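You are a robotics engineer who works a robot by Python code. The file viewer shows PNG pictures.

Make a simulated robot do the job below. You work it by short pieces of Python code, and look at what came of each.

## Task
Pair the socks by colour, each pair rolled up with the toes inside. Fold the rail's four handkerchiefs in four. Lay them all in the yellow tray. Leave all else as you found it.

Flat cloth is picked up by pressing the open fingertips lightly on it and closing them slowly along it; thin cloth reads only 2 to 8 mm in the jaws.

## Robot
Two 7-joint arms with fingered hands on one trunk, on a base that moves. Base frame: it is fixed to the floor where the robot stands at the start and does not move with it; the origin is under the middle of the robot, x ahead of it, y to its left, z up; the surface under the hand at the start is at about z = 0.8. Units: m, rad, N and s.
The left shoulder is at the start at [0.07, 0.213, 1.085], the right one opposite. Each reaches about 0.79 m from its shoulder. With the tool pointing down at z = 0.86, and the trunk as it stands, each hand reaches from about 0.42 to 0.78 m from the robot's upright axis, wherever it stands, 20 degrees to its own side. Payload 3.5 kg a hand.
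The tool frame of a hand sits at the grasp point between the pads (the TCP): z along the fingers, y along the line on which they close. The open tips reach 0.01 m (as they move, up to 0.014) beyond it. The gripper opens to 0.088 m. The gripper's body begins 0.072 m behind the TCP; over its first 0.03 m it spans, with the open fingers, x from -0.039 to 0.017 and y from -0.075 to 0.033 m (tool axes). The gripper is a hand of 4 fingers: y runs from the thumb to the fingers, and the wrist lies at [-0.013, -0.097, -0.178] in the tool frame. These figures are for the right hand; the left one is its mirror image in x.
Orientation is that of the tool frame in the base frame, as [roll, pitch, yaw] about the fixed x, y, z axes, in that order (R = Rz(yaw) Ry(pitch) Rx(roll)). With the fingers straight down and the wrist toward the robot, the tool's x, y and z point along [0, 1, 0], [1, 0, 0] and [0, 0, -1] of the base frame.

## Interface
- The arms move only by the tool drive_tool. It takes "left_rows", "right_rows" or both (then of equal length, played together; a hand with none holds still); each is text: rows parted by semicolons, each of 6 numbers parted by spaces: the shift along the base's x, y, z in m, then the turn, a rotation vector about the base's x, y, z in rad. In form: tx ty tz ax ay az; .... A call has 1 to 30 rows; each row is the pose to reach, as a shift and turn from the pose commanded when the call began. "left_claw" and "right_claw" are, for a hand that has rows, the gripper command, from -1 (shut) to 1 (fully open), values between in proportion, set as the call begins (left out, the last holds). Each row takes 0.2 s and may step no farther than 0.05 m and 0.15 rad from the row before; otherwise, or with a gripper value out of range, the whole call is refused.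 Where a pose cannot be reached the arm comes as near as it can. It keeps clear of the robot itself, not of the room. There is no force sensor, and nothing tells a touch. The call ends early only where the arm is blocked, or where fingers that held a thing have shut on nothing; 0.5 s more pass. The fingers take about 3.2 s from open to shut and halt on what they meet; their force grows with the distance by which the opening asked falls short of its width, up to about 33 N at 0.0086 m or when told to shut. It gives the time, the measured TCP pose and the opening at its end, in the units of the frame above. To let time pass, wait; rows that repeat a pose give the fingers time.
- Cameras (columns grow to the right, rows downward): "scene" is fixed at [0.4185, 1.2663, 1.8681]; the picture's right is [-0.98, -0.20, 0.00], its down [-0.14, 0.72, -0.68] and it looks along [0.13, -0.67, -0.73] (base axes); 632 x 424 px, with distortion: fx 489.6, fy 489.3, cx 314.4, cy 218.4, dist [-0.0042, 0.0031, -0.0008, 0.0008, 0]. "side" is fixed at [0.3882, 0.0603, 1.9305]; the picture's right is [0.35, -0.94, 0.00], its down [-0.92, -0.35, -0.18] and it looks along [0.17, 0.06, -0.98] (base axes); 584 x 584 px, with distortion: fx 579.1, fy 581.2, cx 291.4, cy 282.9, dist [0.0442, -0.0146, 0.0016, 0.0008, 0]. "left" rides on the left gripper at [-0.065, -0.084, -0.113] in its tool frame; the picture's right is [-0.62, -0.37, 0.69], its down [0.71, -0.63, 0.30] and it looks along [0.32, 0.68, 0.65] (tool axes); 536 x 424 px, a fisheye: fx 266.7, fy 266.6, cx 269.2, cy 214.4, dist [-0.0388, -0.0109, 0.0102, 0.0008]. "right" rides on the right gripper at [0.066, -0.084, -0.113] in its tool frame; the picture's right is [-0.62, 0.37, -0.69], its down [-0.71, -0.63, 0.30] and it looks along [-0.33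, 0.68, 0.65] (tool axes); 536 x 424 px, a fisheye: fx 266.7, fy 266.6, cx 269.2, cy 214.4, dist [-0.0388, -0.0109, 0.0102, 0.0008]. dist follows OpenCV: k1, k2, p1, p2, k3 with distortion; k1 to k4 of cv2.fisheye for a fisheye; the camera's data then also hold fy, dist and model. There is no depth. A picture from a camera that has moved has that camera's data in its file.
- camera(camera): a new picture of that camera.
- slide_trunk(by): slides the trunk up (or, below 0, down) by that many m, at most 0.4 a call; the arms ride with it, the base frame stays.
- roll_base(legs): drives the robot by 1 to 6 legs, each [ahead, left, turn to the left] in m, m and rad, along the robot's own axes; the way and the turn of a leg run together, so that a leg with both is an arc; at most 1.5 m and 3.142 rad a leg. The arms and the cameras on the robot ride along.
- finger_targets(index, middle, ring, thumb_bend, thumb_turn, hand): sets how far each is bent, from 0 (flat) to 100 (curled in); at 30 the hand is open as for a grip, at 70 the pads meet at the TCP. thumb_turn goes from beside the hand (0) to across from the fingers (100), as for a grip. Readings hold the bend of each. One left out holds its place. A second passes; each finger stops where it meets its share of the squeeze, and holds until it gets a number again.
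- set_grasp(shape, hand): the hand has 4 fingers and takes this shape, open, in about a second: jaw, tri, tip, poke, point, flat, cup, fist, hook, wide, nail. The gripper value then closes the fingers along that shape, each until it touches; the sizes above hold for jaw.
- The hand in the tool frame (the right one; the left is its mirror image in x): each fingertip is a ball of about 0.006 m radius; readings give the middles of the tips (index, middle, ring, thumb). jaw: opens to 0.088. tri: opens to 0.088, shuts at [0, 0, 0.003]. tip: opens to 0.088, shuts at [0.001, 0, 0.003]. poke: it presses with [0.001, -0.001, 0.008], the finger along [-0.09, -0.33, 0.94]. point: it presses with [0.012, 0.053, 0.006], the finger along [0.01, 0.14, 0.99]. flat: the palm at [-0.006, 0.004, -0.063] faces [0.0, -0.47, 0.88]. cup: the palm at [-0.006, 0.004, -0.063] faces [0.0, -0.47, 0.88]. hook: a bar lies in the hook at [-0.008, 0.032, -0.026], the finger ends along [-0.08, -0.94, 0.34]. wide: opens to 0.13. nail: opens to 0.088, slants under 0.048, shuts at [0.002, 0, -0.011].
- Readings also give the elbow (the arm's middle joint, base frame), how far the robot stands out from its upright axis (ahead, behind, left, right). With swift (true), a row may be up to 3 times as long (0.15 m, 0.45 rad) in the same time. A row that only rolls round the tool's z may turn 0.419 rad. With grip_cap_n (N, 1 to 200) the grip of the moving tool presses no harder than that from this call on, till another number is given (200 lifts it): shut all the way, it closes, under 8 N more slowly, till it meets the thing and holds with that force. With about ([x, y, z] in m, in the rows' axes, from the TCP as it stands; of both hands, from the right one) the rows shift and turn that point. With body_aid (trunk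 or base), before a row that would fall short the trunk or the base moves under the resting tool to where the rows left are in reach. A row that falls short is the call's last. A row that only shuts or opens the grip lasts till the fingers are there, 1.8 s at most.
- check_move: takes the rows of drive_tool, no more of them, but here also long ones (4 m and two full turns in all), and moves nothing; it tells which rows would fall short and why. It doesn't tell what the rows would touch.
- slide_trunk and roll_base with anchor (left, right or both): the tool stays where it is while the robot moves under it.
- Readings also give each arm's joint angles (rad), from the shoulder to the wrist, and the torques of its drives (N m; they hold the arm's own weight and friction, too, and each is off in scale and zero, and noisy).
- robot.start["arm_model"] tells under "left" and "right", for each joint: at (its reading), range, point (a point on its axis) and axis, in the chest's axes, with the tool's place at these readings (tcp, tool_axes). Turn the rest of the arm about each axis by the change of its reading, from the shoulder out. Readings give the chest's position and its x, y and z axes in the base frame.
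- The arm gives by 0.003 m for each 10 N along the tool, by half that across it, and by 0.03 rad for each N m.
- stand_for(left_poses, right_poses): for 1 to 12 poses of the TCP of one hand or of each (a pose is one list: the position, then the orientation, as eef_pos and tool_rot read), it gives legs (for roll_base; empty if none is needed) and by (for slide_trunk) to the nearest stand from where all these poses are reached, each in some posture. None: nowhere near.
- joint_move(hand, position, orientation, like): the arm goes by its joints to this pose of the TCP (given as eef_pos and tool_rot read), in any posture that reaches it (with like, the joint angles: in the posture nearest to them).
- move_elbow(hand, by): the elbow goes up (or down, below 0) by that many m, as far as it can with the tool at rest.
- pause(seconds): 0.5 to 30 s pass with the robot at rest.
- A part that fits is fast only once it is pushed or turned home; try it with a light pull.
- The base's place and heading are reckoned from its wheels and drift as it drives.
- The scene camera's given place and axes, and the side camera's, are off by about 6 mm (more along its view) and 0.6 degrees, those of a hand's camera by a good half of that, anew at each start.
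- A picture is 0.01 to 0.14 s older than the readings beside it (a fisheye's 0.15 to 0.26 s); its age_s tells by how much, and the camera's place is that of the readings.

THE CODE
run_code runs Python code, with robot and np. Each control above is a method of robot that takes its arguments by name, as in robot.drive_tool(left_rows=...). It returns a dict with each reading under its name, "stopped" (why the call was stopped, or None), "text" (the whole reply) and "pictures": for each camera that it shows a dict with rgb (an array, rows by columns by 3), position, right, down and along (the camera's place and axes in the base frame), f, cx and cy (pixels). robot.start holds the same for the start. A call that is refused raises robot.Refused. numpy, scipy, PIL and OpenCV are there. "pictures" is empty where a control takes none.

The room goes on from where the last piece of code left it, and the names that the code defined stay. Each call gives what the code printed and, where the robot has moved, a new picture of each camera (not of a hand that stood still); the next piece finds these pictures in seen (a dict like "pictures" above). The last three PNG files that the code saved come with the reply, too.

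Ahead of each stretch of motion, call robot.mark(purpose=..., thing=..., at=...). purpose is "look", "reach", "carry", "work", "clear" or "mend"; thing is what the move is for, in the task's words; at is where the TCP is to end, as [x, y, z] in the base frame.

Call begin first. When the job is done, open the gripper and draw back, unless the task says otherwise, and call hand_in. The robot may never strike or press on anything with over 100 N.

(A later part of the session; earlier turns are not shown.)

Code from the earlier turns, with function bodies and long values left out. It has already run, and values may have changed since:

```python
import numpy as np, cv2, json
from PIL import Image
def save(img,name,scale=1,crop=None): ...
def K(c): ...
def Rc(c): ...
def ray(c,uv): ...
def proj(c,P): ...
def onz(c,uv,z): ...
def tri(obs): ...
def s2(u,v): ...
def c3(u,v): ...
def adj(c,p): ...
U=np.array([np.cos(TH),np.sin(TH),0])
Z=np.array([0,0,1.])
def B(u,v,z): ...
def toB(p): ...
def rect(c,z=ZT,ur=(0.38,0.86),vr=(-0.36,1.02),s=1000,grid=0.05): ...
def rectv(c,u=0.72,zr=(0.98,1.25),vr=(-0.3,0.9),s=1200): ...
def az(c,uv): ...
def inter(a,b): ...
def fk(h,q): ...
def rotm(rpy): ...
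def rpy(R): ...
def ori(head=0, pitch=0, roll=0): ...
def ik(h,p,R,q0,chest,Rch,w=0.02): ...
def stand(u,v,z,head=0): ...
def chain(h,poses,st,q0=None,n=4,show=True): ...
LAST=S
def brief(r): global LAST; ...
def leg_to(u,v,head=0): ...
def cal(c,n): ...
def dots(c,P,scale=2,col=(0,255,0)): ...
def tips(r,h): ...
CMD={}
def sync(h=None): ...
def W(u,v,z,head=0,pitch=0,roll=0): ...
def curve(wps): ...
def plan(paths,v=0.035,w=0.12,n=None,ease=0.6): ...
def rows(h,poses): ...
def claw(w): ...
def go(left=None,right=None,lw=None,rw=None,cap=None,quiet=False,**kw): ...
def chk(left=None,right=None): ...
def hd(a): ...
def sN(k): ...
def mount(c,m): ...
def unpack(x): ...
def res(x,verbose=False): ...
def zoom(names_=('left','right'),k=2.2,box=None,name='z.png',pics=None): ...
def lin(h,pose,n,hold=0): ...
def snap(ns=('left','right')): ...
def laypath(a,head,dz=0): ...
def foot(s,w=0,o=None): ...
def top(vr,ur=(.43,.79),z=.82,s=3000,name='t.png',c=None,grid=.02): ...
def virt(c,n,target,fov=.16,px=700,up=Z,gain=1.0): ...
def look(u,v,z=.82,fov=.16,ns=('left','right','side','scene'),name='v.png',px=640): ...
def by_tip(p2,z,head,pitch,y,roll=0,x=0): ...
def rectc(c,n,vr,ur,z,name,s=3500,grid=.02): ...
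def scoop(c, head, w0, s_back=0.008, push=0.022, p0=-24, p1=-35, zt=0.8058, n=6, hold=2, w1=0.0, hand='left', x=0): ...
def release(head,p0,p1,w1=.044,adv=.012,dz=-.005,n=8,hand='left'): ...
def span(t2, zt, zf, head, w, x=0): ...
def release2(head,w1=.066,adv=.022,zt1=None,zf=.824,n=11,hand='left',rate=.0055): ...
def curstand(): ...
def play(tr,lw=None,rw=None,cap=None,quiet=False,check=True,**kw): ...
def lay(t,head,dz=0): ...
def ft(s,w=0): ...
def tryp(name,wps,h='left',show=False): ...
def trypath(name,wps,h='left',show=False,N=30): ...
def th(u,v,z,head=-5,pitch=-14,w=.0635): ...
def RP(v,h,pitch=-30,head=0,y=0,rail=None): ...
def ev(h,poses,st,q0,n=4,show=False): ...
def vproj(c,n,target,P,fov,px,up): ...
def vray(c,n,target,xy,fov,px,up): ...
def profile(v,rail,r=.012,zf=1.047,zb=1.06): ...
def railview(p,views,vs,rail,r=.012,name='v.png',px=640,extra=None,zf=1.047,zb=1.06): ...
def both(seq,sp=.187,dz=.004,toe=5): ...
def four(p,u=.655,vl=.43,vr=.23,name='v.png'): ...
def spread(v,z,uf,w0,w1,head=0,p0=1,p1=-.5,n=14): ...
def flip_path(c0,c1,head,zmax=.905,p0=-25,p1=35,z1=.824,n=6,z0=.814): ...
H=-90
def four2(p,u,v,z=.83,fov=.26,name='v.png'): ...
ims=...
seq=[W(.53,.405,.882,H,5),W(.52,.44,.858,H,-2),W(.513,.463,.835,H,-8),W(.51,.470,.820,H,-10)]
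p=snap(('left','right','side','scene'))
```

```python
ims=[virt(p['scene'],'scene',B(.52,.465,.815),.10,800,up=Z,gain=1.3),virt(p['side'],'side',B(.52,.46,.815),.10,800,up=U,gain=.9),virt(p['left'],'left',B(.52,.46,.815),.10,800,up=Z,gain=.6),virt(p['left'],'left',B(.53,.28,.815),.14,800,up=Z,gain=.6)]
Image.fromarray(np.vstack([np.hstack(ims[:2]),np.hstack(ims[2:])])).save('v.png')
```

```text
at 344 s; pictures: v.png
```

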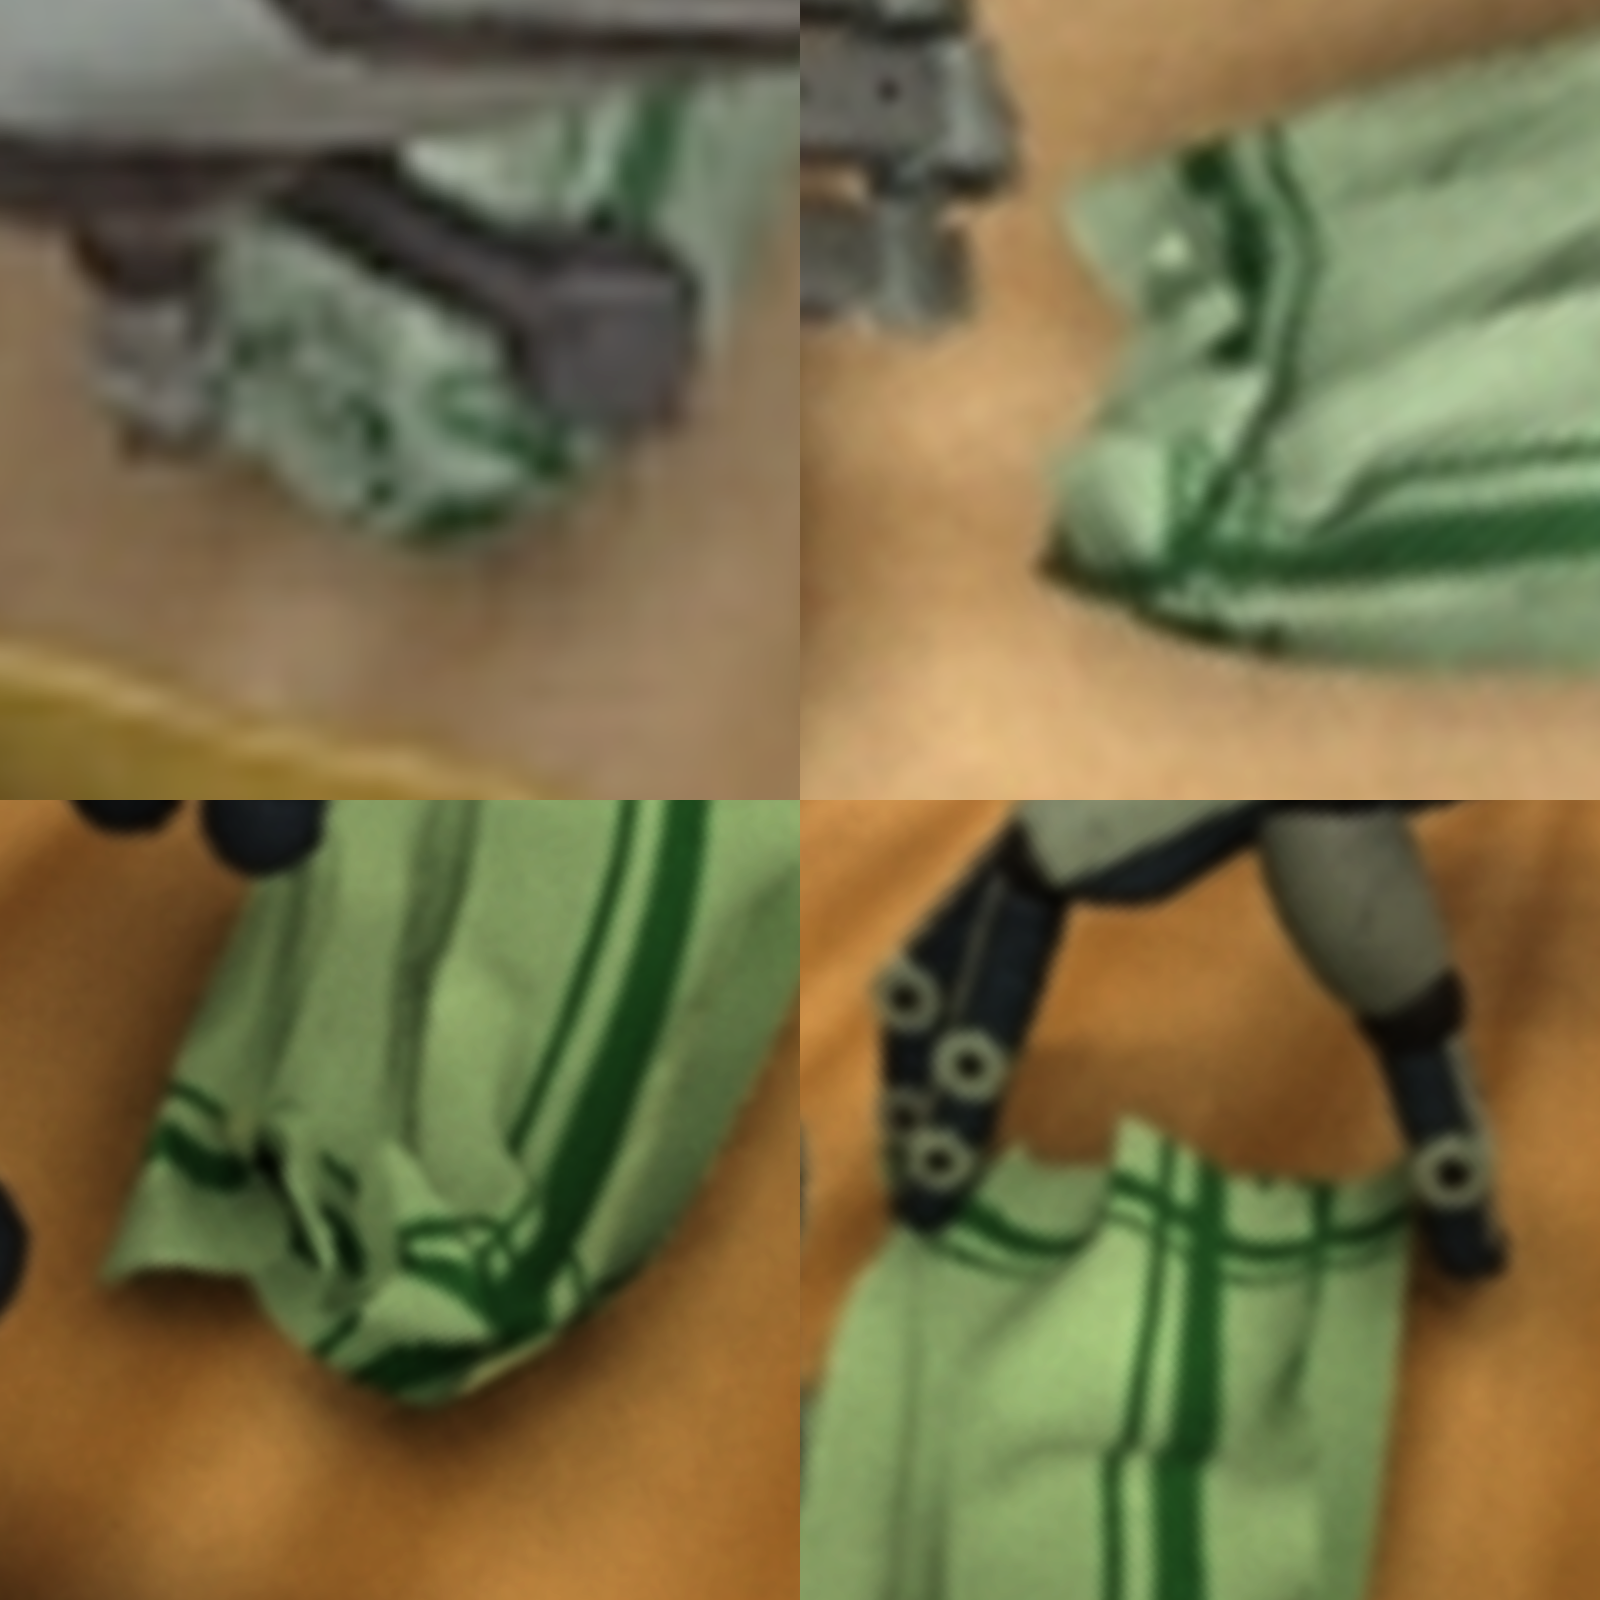

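```python
robot.mark(purpose='mend',thing='green handkerchief',at=W(.522,.457,.812)[0].tolist())
r=go(left=[W(.526,.48,.875,-50,-3),W(.522,.459,.85,-5,0),W(.522,.457,.83,0,0)],right=[W(.532,.265,.828,0,0),W(.545,.265,.838,0,0),W(.549,.265,.83,0,0)],lw=.025,rw=.045,v=.02,w=.13,quiet=True)
r=go(left=[W(.522,.457,.8112,0,0)],right=[W(.549,.265,.8075,0,0)],v=.008)
p=snap(('left','right','side','scene'));four(p,.53,.46,.265)
```

```text
t 349.7 stopped None
  left uvz [0.5218 0.4564 0.8121] head/pitch/roll [-0.2  0.1 -0.1] w 0.0261 q [ 1.88  0.3   0.59  1.98  0.6   0.66 -0.09] elb [0.39 0.61 1.24]
  right uvz [0.5498 0.2643 0.8081] head/pitch/roll [ 0.2 -0.1  0.1] w 0.0445 q [1.85 0.01 0.64 1.75 0.68 0.52 0.11] elb [0.4  0.12 1.23]
  lag left [-0.2 -0.6  0.9] mm [-0.1  0.1 -0.2] tips [ 18.    3.4  17.8   2.2  18.9  -0.2 -18.7   1.5] bend [59.0, 59.0, 59.0, 58.0, 100.0]
  lag right [ 0.8 -0.7  0.6] mm [ 0.1 -0.1  0.2] tips [ 28.4   3.1  28.1   3.3  28.4  -0.4 -29.6   2.4] bend [49.0, 50.0, 49.0, 50.0, 100.0]
at 350 s; pictures: scene, right, left, side, v.png
```

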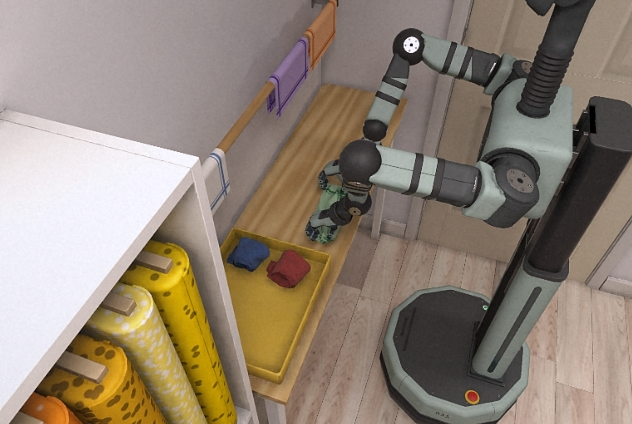

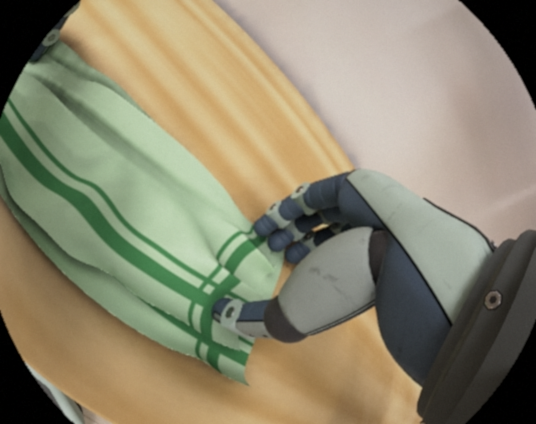

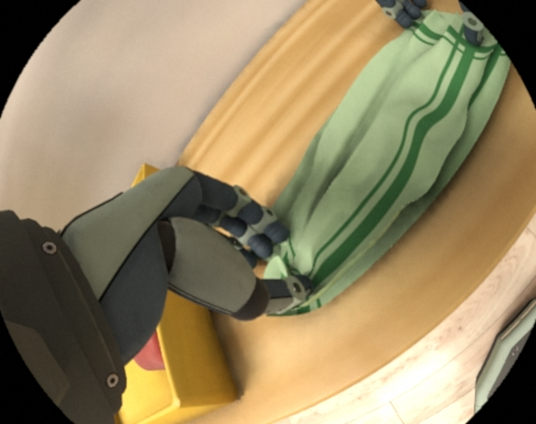

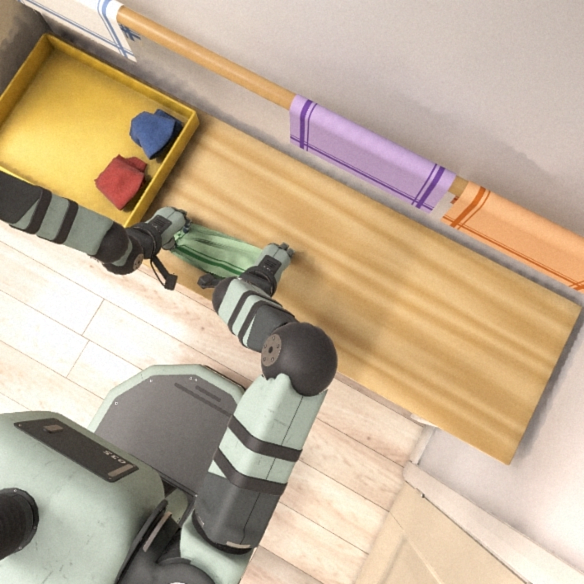

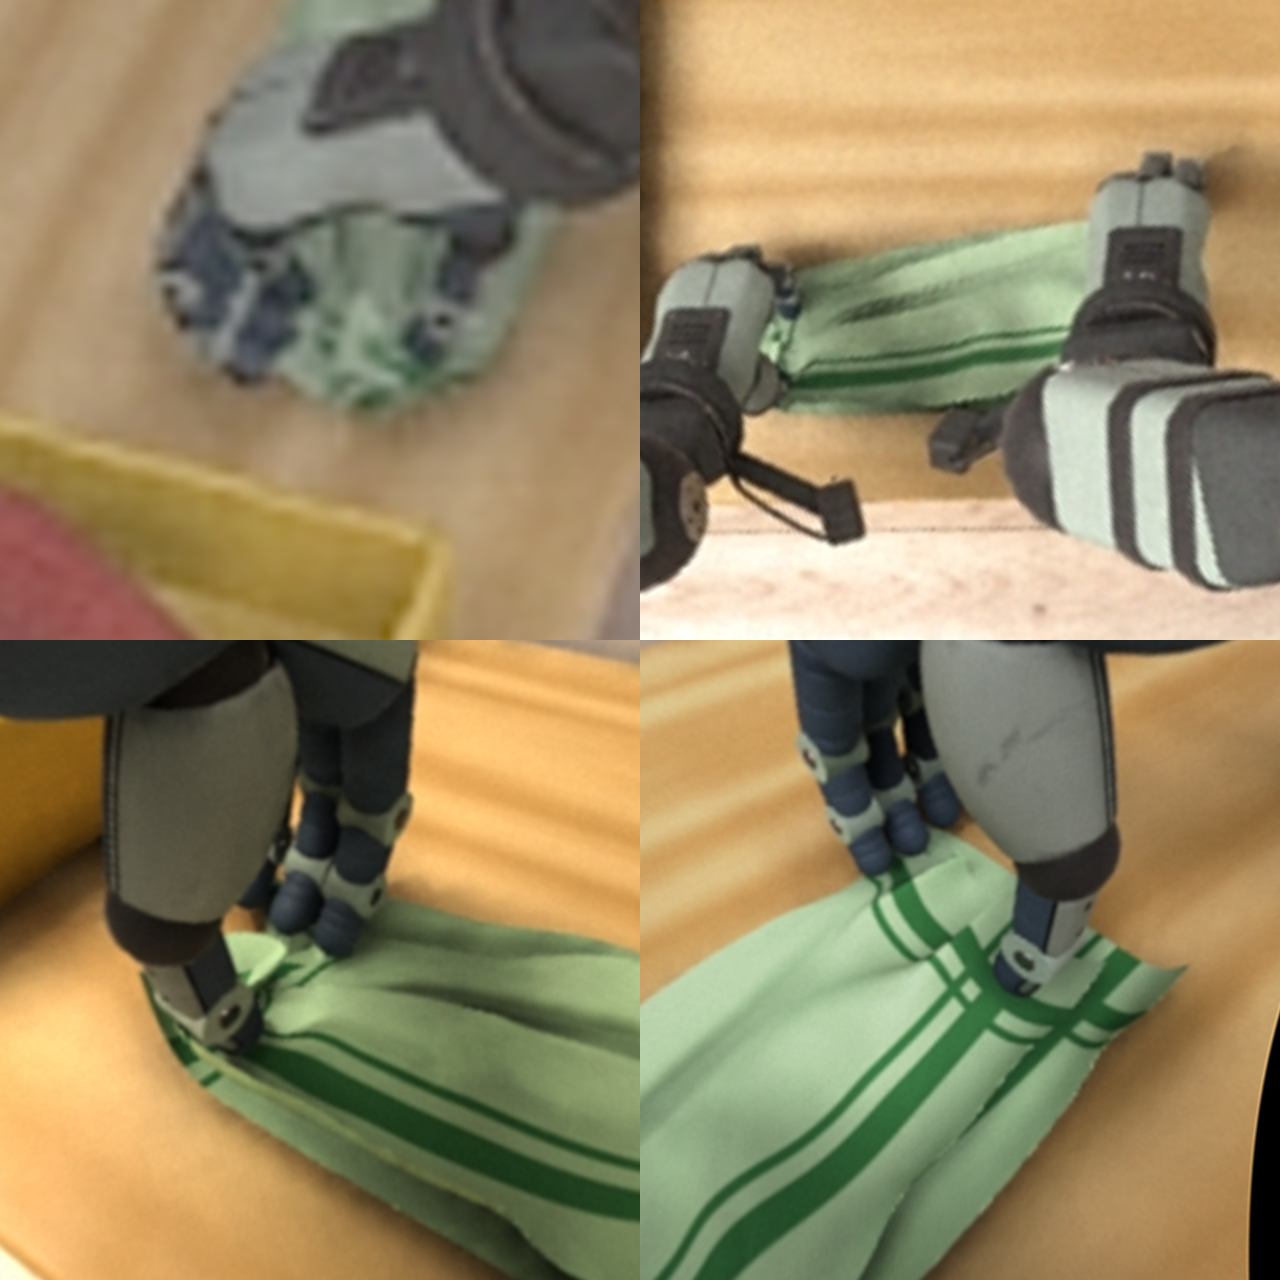

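```python
def spread2(c0,c1,w0,w1,z,head=0,p0=0,p1=-1,n=13,dz=-.0008):
    tr=[];c0=np.array(c0);c1=np.array(c1)
    for i in range(1,n+1):
        w=min(w1,w0+.0055*(i-.5)); f=(w-w0)/(w1-w0); c=c0+(c1-c0)*f
        tr.append(W(c[0],c[1],z+dz*f,head,p0+(p1-p0)*f))
    return tr
r=play({'left':spread2((.522,.457),(.5385,.459),.026,.088,.8108,p0=-.5,p1=-1),'right':spread2((.549,.265),(.528,.265),.045,.088,.8072,p0=-.3,p1=-.5)},lw=.088,rw=.088,cap=200)
p=snap(('left','right','side','scene'));four(p,.535,.46,.265)
```

```text
t 352.8 stopped None
  left uvz [0.5379 0.4581 0.8111] head/pitch/roll [-0.2 -1.2 -0.2] w 0.0818 q [ 1.88  0.3   0.58  1.92  0.56  0.66 -0.13] elb [0.39 0.61 1.24]
  right uvz [0.5287 0.2631 0.8073] head/pitch/roll [ 0.1 -0.6 -0.3] w 0.0866 q [ 1.86 -0.    0.64  1.83  0.74  0.58  0.19] elb [0.4  0.13 1.24]
  lag left [-0.6 -0.9  1.1] mm [-0.2 -0.2 -0.2] tips [ 49.8   1.7  49.1   4.1  49.4   0.2 -50.4   1.2] bend [30.0, 30.0, 30.0, 34.0, 97.0]
  lag right [ 0.7 -1.9  0.9] mm [-0.3 -0.1  0.1] tips [ 45.5   3.3  49.5   3.3  49.9   0.4 -50.1   0.3] bend [33.0, 31.0, 30.0, 29.0, 97.0]
at 353 s; pictures: scene, right, left, side, v.png
```

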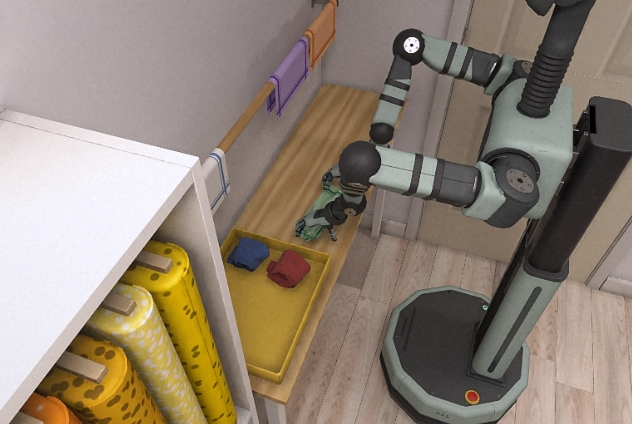

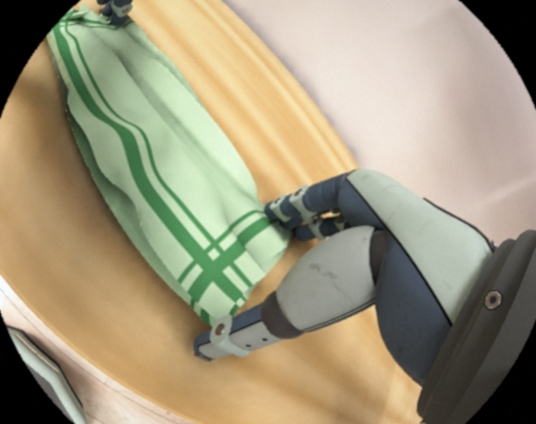

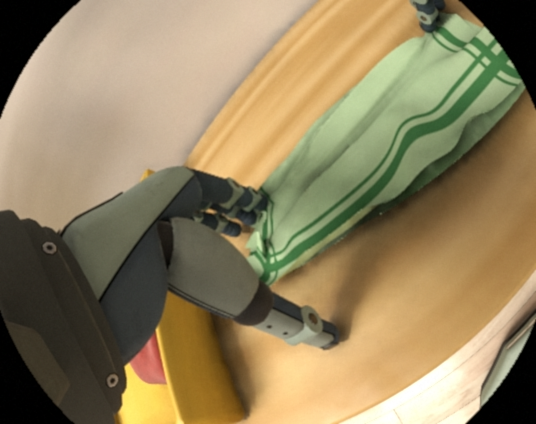

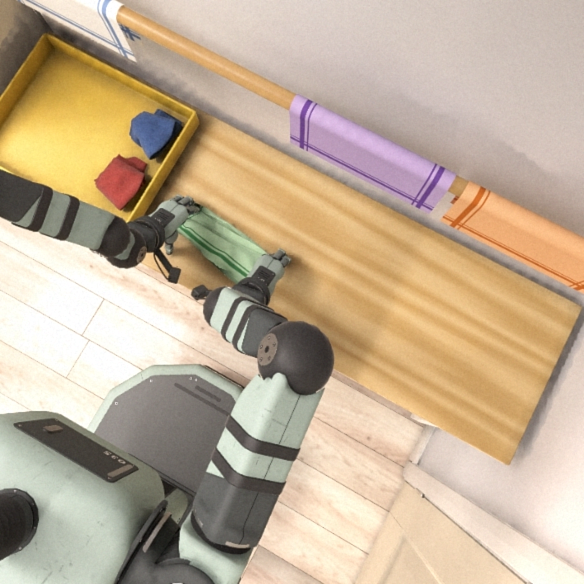

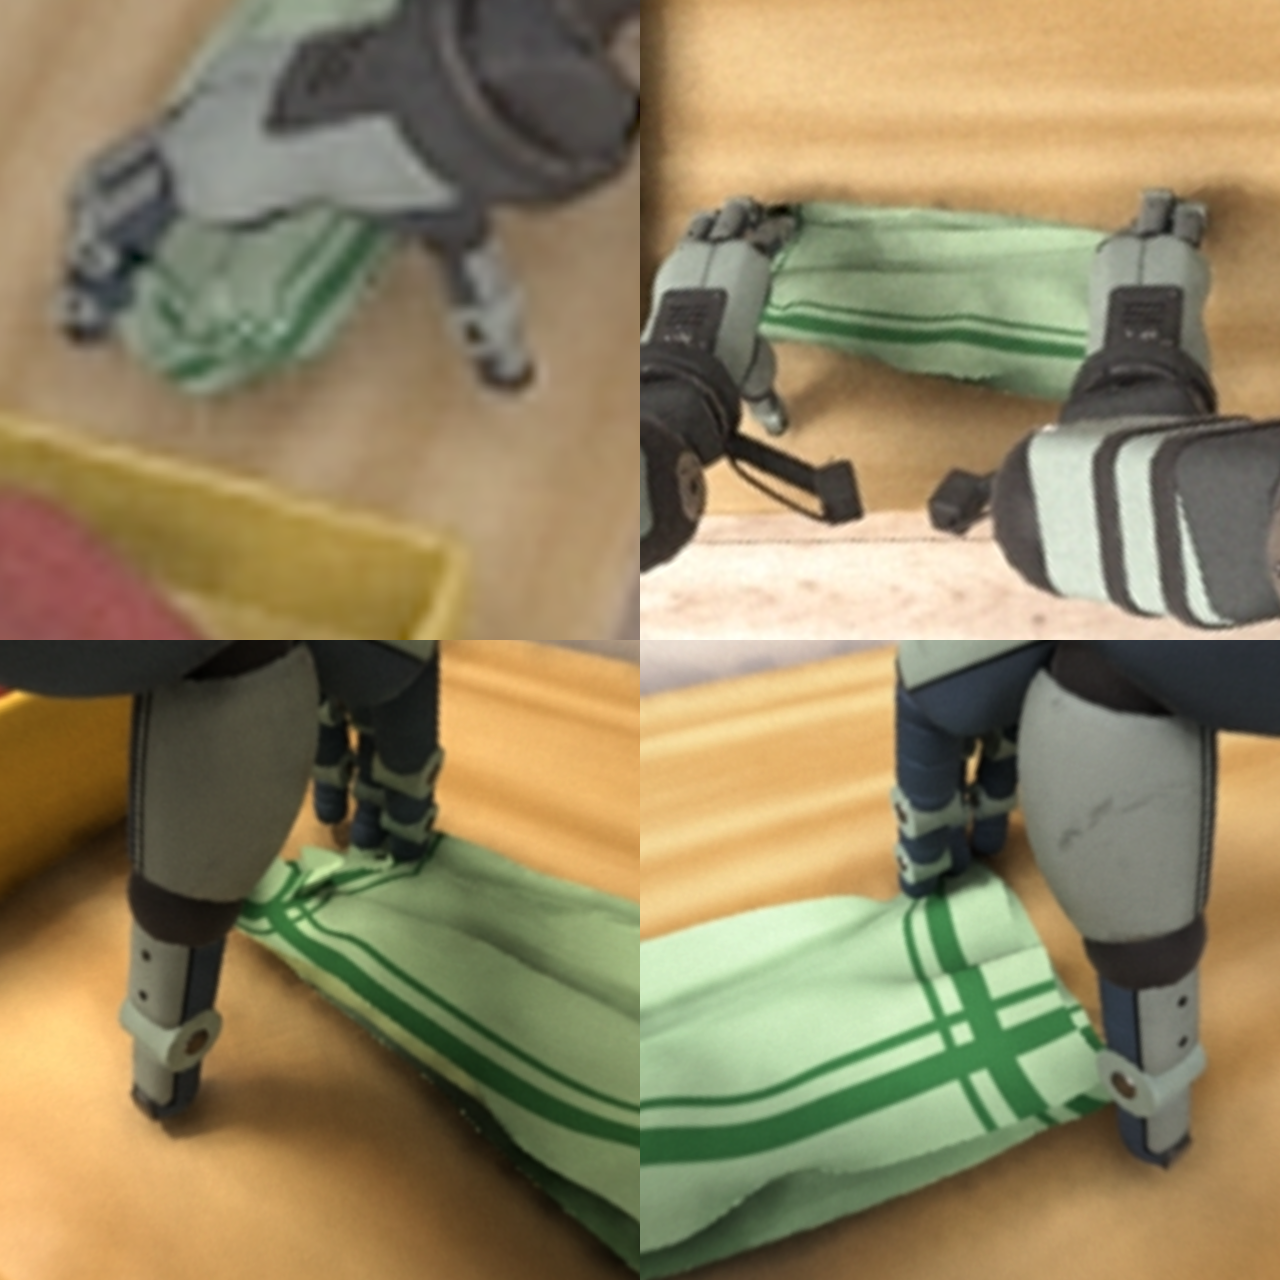

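```python
im=top((0.20,0.54),ur=(.45,.63),z=.808,s=4500,c=p['side'])
rectc(p['left'],'left',(0.38,0.52),(.50,.62),.808,'a.png',6000)
rectc(p['right'],'right',(0.22,0.36),(.47,.61),.808,'b.png',6000)
```

```text
at 353 s; pictures: t.png, a.png, b.png
```

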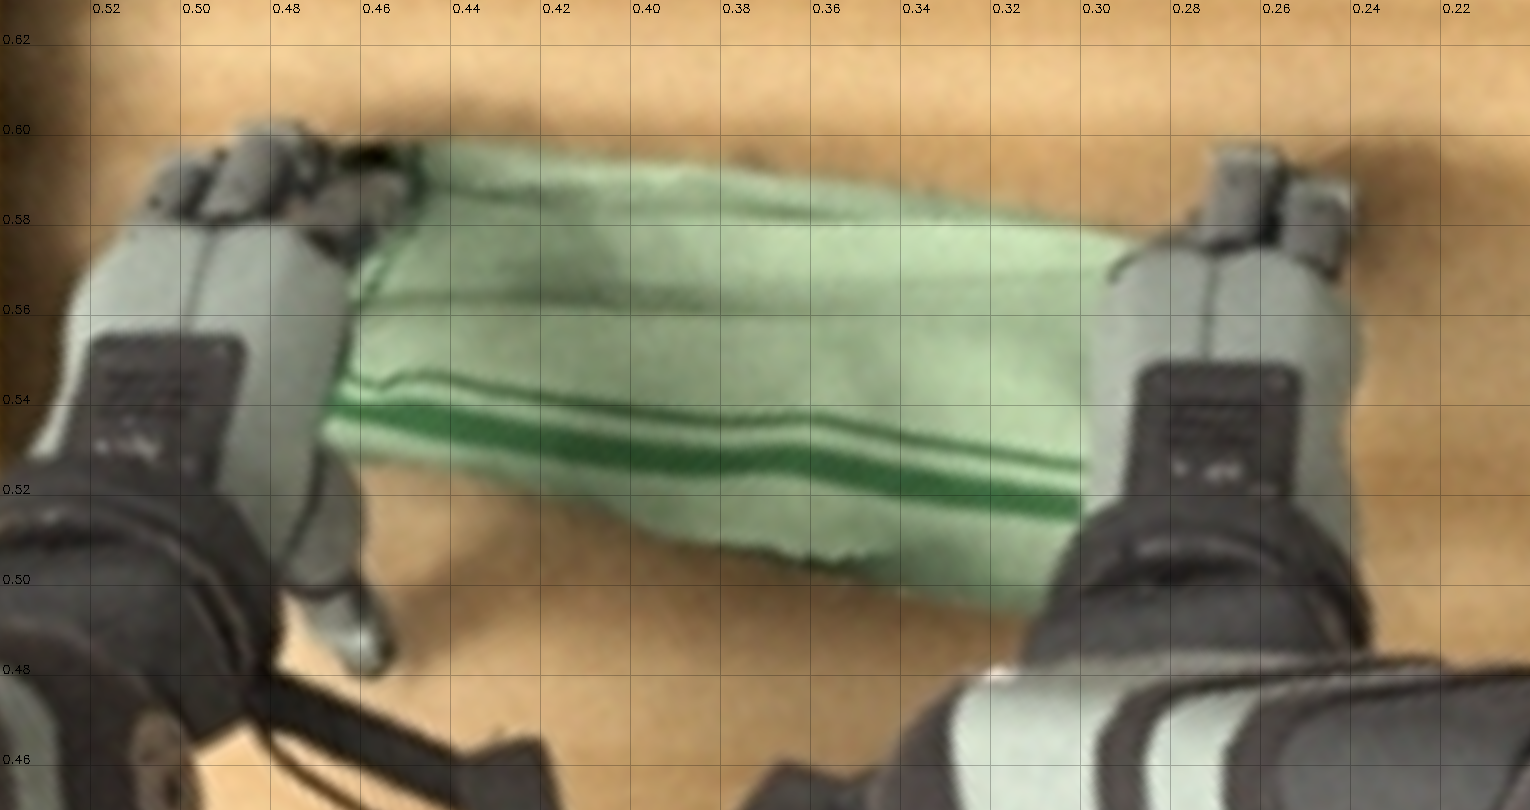

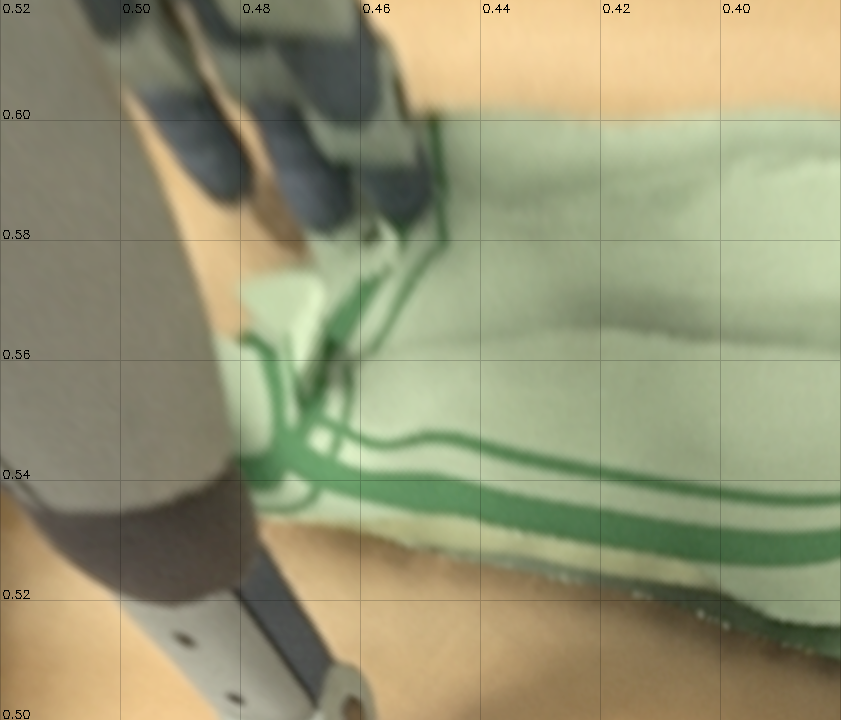

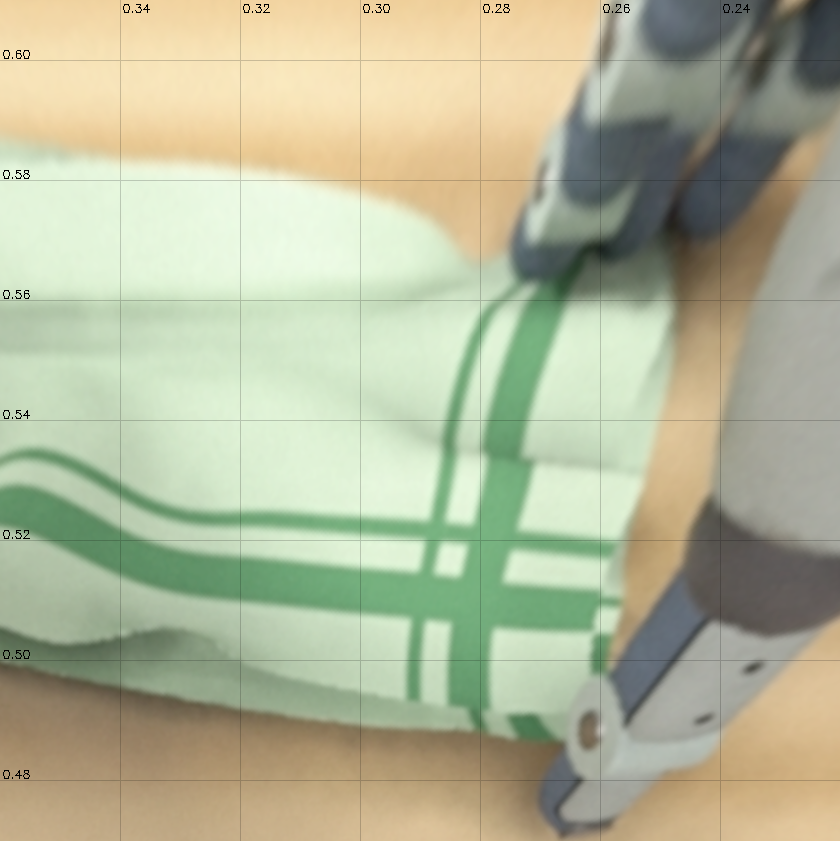

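```python
r=go(left=[W(.545,.458,.828,0,-1),W(.561,.456,.83,0,-3),W(.5635,.455,.82,0,-4)],right=[W(.529,.267,.826,0,-1),W(.536,.272,.826,0,-2),W(.5375,.274,.817,0,-2.7)],lw=.034,rw=.036,n=10,quiet=True)
r=go(left=[W(.5635,.455,.8098,0,-4)],right=[W(.5375,.274,.8062,0,-2.7)],v=.008)
r=play({'left':spread2((.5635,.455),(.5535,.455),.034,.054,.8098,p0=-4,p1=-3.3,n=5,dz=0),'right':spread2((.5375,.274),(.529,.274),.036,.054,.8062,p0=-2.7,p1=-2.4,n=5,dz=0)},lw=.054,rw=.054)
p=snap(('left','right','side','scene'));four(p,.545,.46,.27)
```

```text
t 358.5 stopped None
  left uvz [0.563  0.4542 0.8131] head/pitch/roll [-0.1 -3.9 -0.4] w 0.0347 q [ 1.86  0.29  0.59  1.85  0.53  0.65 -0.17] elb [0.39 0.6  1.23]
  right uvz [0.5378 0.273  0.8089] head/pitch/roll [ 0.2 -2.8 -0.2] w 0.035 q [ 1.85 -0.04  0.65  1.8   0.74  0.59  0.2 ] elb [0.4  0.14 1.23]
  lag left [-0.5 -0.8  3.3] mm [-0.4  0.1 -0.1] tips [ 23.3   2.6  23.    3.4  22.9  -0.2 -22.8   1.4] bend [55.0, 55.0, 55.0, 54.0, 100.0]
  lag right [ 0.3 -1.   2.7] mm [-0.2 -0.1  0.2] tips [ 24.    3.4  24.5   3.1  24.    1.9 -24.2   2. ] bend [54.0, 54.0, 54.0, 53.0, 100.0]
t 360.0 stopped None
  left uvz [0.5528 0.4537 0.8126] head/pitch/roll [-0.  -3.2 -0.2] w 0.0568 q [ 1.86  0.29  0.59  1.88  0.56  0.66 -0.14] elb [0.39 0.6  1.23]
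  right uvz [0.5285 0.2734 0.8089] head/pitch/roll [ 0.1 -2.1 -0.1] w 0.043 q [ 1.85 -0.04  0.65  1.83  0.76  0.6   0.23] elb [0.4  0.14 1.23]
  lag left [-0.7 -1.3  2.8] mm [-0.2  0.1 -0. ] tips [ 32.8   2.9  32.4   3.1  33.2  -0.2 -39.2   1.6] bend [46.0, 45.0, 46.0, 43.0, 99.0]
  lag right [-0.5 -0.6  2.7] mm [-0.1  0.3  0.1] tips [ 25.5   3.4  28.9   3.1  29.2   1.7 -25.8   2.5] bend [53.0, 50.0, 50.0, 50.0, 100.0]
at 360 s; pictures: scene, right, left, side, v.png
```

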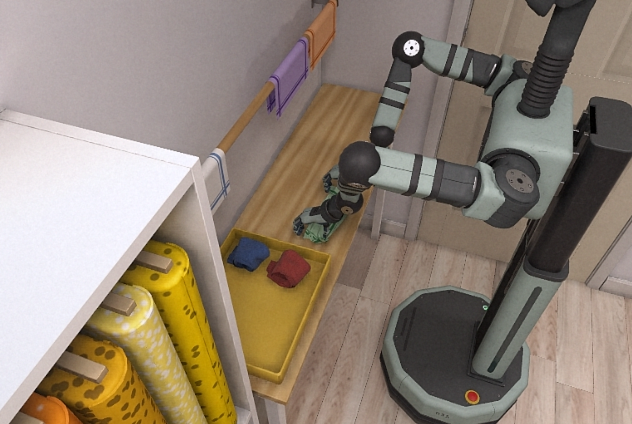

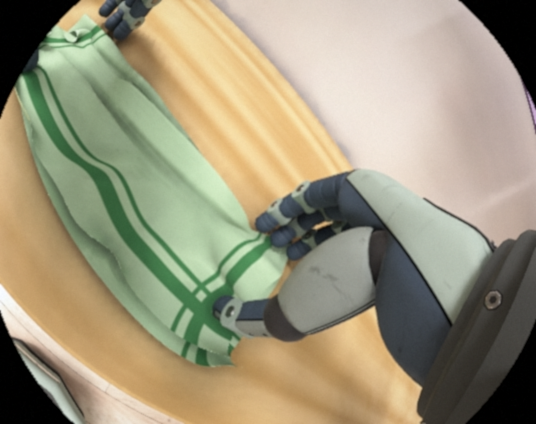

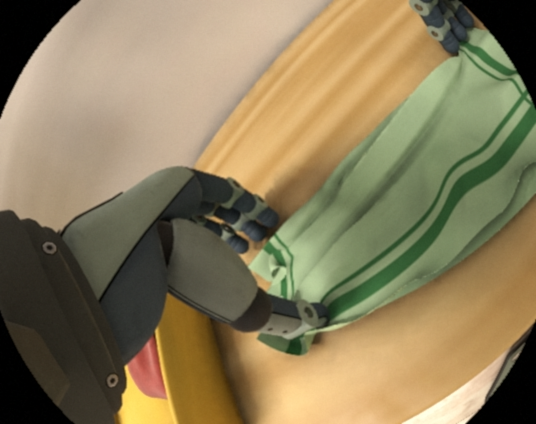

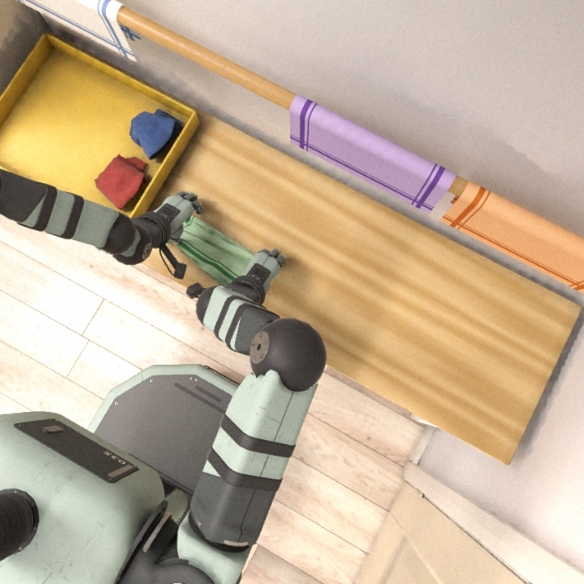

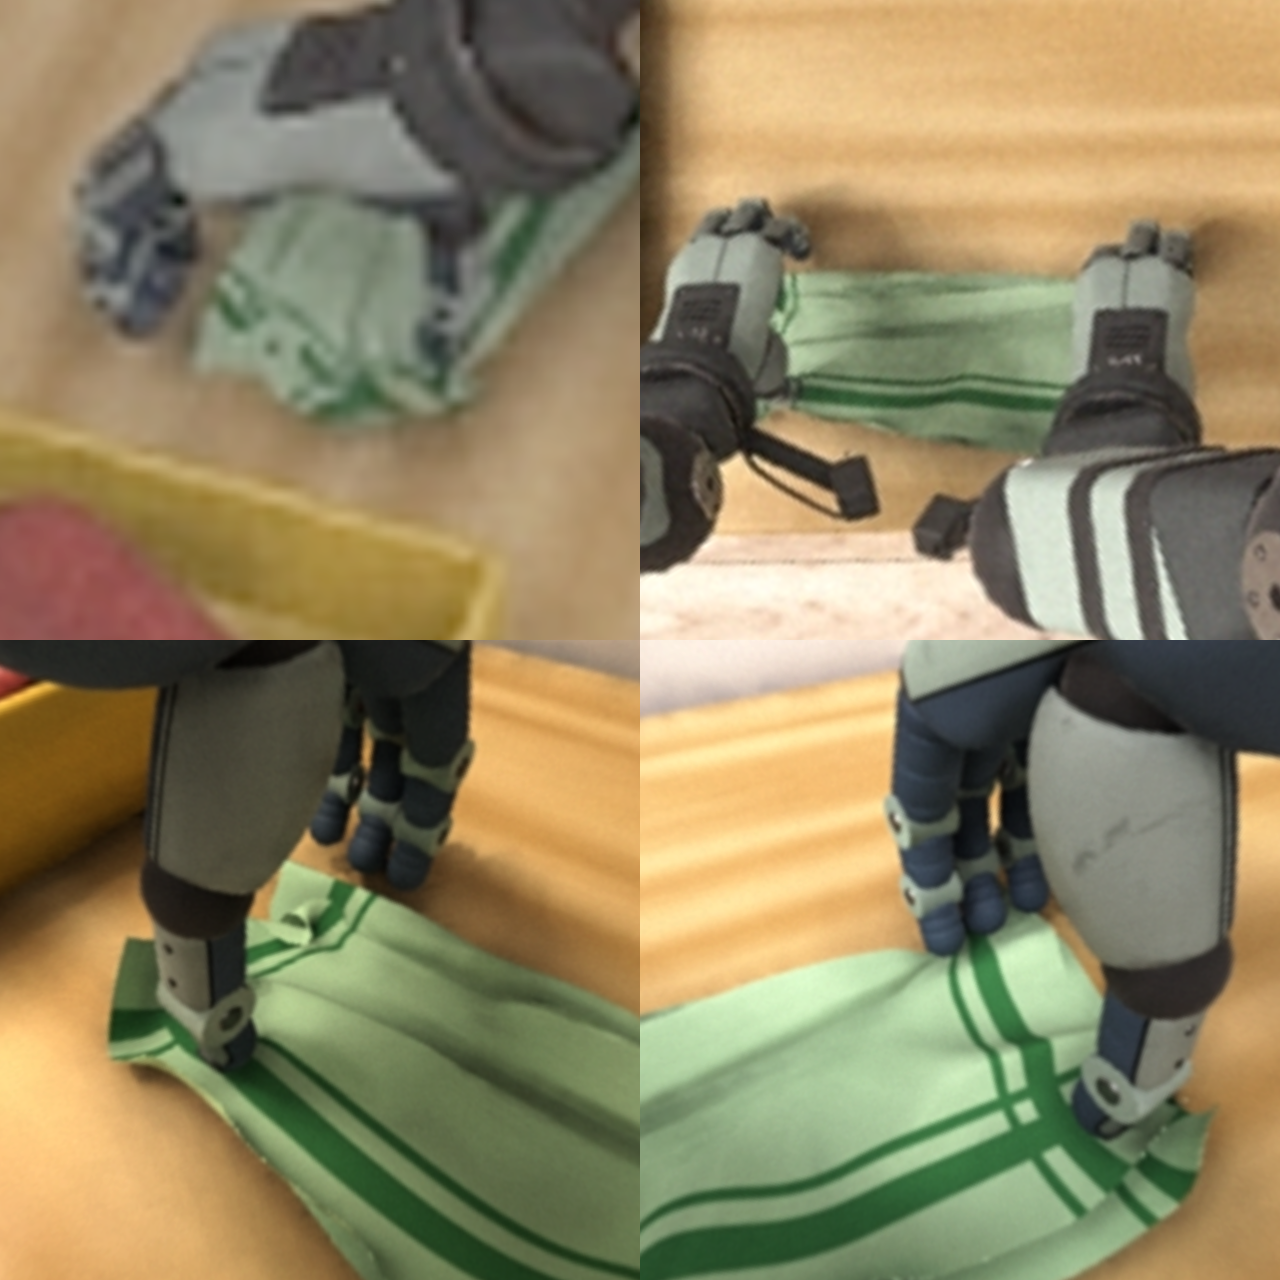

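```python
rectc(p['left'],'left',(0.38,0.52),(.47,.61),.808,'a.png',6000)
for hh,pt,vv in ((60,-25,.45),(45,-25,.45),(60,-25,.40),(75,-20,.38)):
    seq=[W(.535,.28,.84,10,-5),W(.56,vv-.05,.84,hh,pt),W(.555,vv,.812,hh,pt),W(.60,vv,.812,hh,pt)]
    trypath((hh,pt,vv),seq,h='right',show=False); print(ev('right',seq,curstand(),LAST['right_joint angles'])[0])
for hh,pt,vv in ((-30,-30,.455),(-45,-30,.455),(-30,-30,.40)):
    seq=[W(.52,vv,.815,hh,pt),W(.49,vv,.815,hh,pt)]
    trypath((hh,pt,vv),seq); print(ev('left',seq,curstand(),LAST['left_joint angles'])[0])
```

```text
(60, -25, 0.45) : every row is in reach
err 0.000 margin [0.42 0.37 0.26 0.25] elbow v 0.12..0.16 z 1.15..1.26 u<0.40
(45, -25, 0.45) : right hand would fall short: row 21 (row 21: the arm would meet the other arm; short by 0.007 m and 0.0 rad; another posture of the arm reaches the last pose; with body_aid the robot looks for a place
err 0.000 margin [0.42 0.28 0.18 0.18] elbow v 0.12..0.18 z 1.17..1.26 u<0.40
(60, -25, 0.4) : every row is in reach
err 0.000 margin [0.42 0.48 0.37 0.37] elbow v 0.09..0.13 z 1.16..1.26 u<0.41
(75, -20, 0.38) : every row is in reach
err 0.000 margin [0.42 0.54 0.44 0.42] elbow v 0.07..0.12 z 1.14..1.26 u<0.41
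(-30, -30, 0.455) : every row is in reach
err 0.000 margin [0.19 0.04] elbow v 0.63..0.64 z 1.15..1.16 u<0.39
(-45, -30, 0.455) : every row is in reach
err 0.000 margin [0.37 0.3 ] elbow v 0.67..0.68 z 1.16..1.17 u<0.37
(-30, -30, 0.4) : every row is in reach
err 0.000 margin [0.19 0.03] elbow v 0.56..0.58 z 1.14..1.17 u<0.40
at 361 s; pictures: scene, right, left, side, a.png
```

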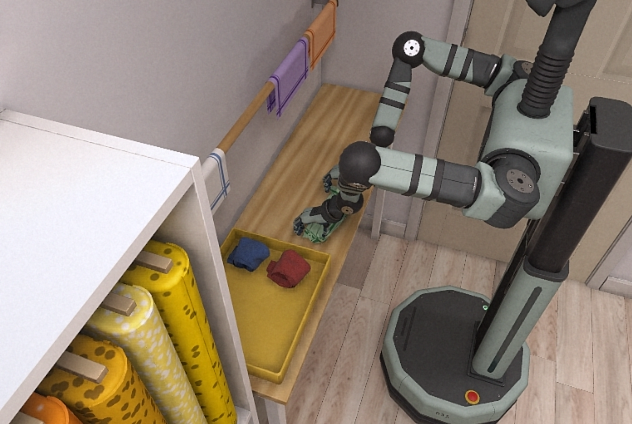

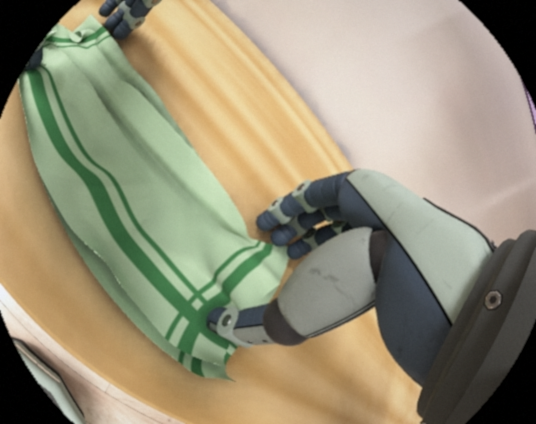

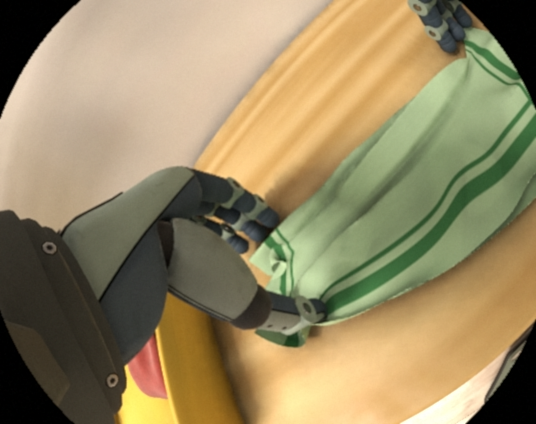

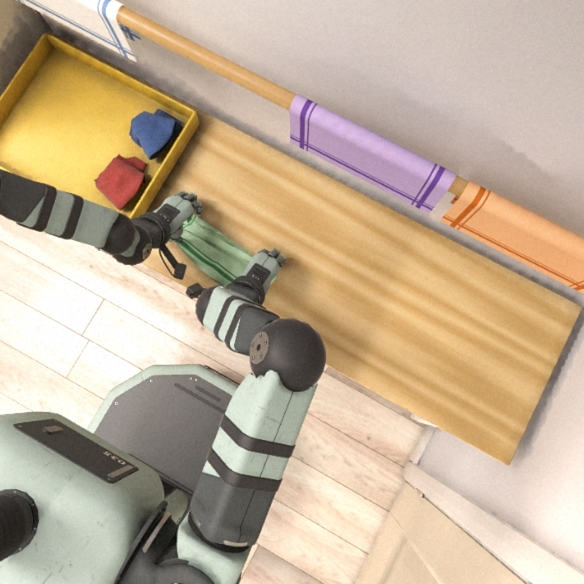

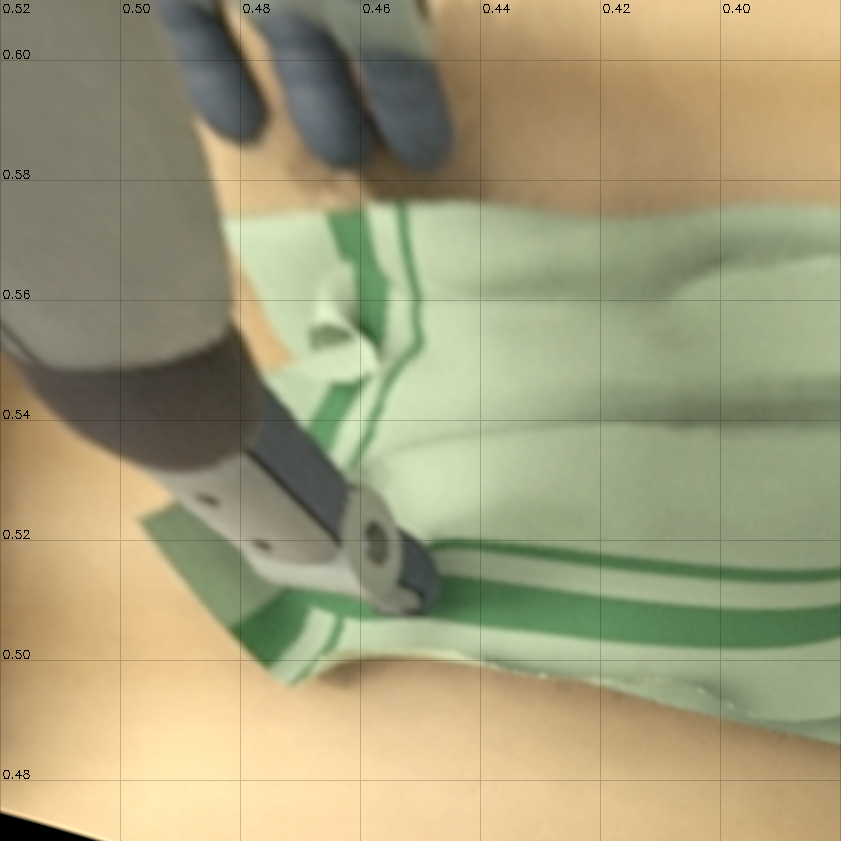

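```python
r=robot.finger_targets(hand='left',index=60,middle=60,ring=60); brief(r); print(r['left_fingertips'])
T=np.array(r['left_fingertips'])[3]; tp=CMD['left'][0]+CMD['left'][1]@T
def about(tp,T,head,pitch): 
    R=ori(head,pitch); return (tp-R@T,R)
tp=tp+np.array([0,0,.0008])
for pt in (-1.5,-.3):
    r=play({'left':[about(tp,T,0,pt)]*2},quiet=True,check=False)
    e=toB(np.array(r['left_eef_pos'])-CMD['left'][0]); print(pt,np.round(e*1000,1),np.round(toB(tips(r,'left').T).T if False else np.array([toB(x) for x in tips(r,'left')]),4).tolist())
p=snap(('left','right','side','scene'));four(p,.545,.46,.27)
```

```text
t 362.2 stopped None
  left uvz [0.5525 0.4536 0.8128] head/pitch/roll [-0.  -3.  -0.2] w 0.0352 q [ 1.86  0.29  0.6   1.88  0.56  0.66 -0.14] elb [0.39 0.6  1.23]
  right uvz [0.5296 0.2729 0.8087] head/pitch/roll [ 0.1 -2.2  0. ] w 0.0538 q [ 1.85 -0.04  0.65  1.82  0.76  0.6   0.23] elb [0.4  0.14 1.23]
[[-0.0054, 0.0172, 0.0033], [0.0086, 0.0177, 0.0028], [0.0243, 0.0187, -0.0001], [0.0005, -0.0328, 0.0017]]
-1.5 [-0.2 -1.1  2.4] [[0.5706, 0.4485, 0.8092], [0.5711, 0.4625, 0.8096], [0.5721, 0.4782, 0.8125], [0.5213, 0.4535, 0.8097]]
-0.3 [-0.  -0.9  2.6] [[0.5705, 0.448, 0.808], [0.571, 0.4631, 0.8088], [0.5723, 0.4785, 0.8116], [0.5235, 0.4539, 0.8081]]
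at 364 s; pictures: scene, left, side, v.png
```

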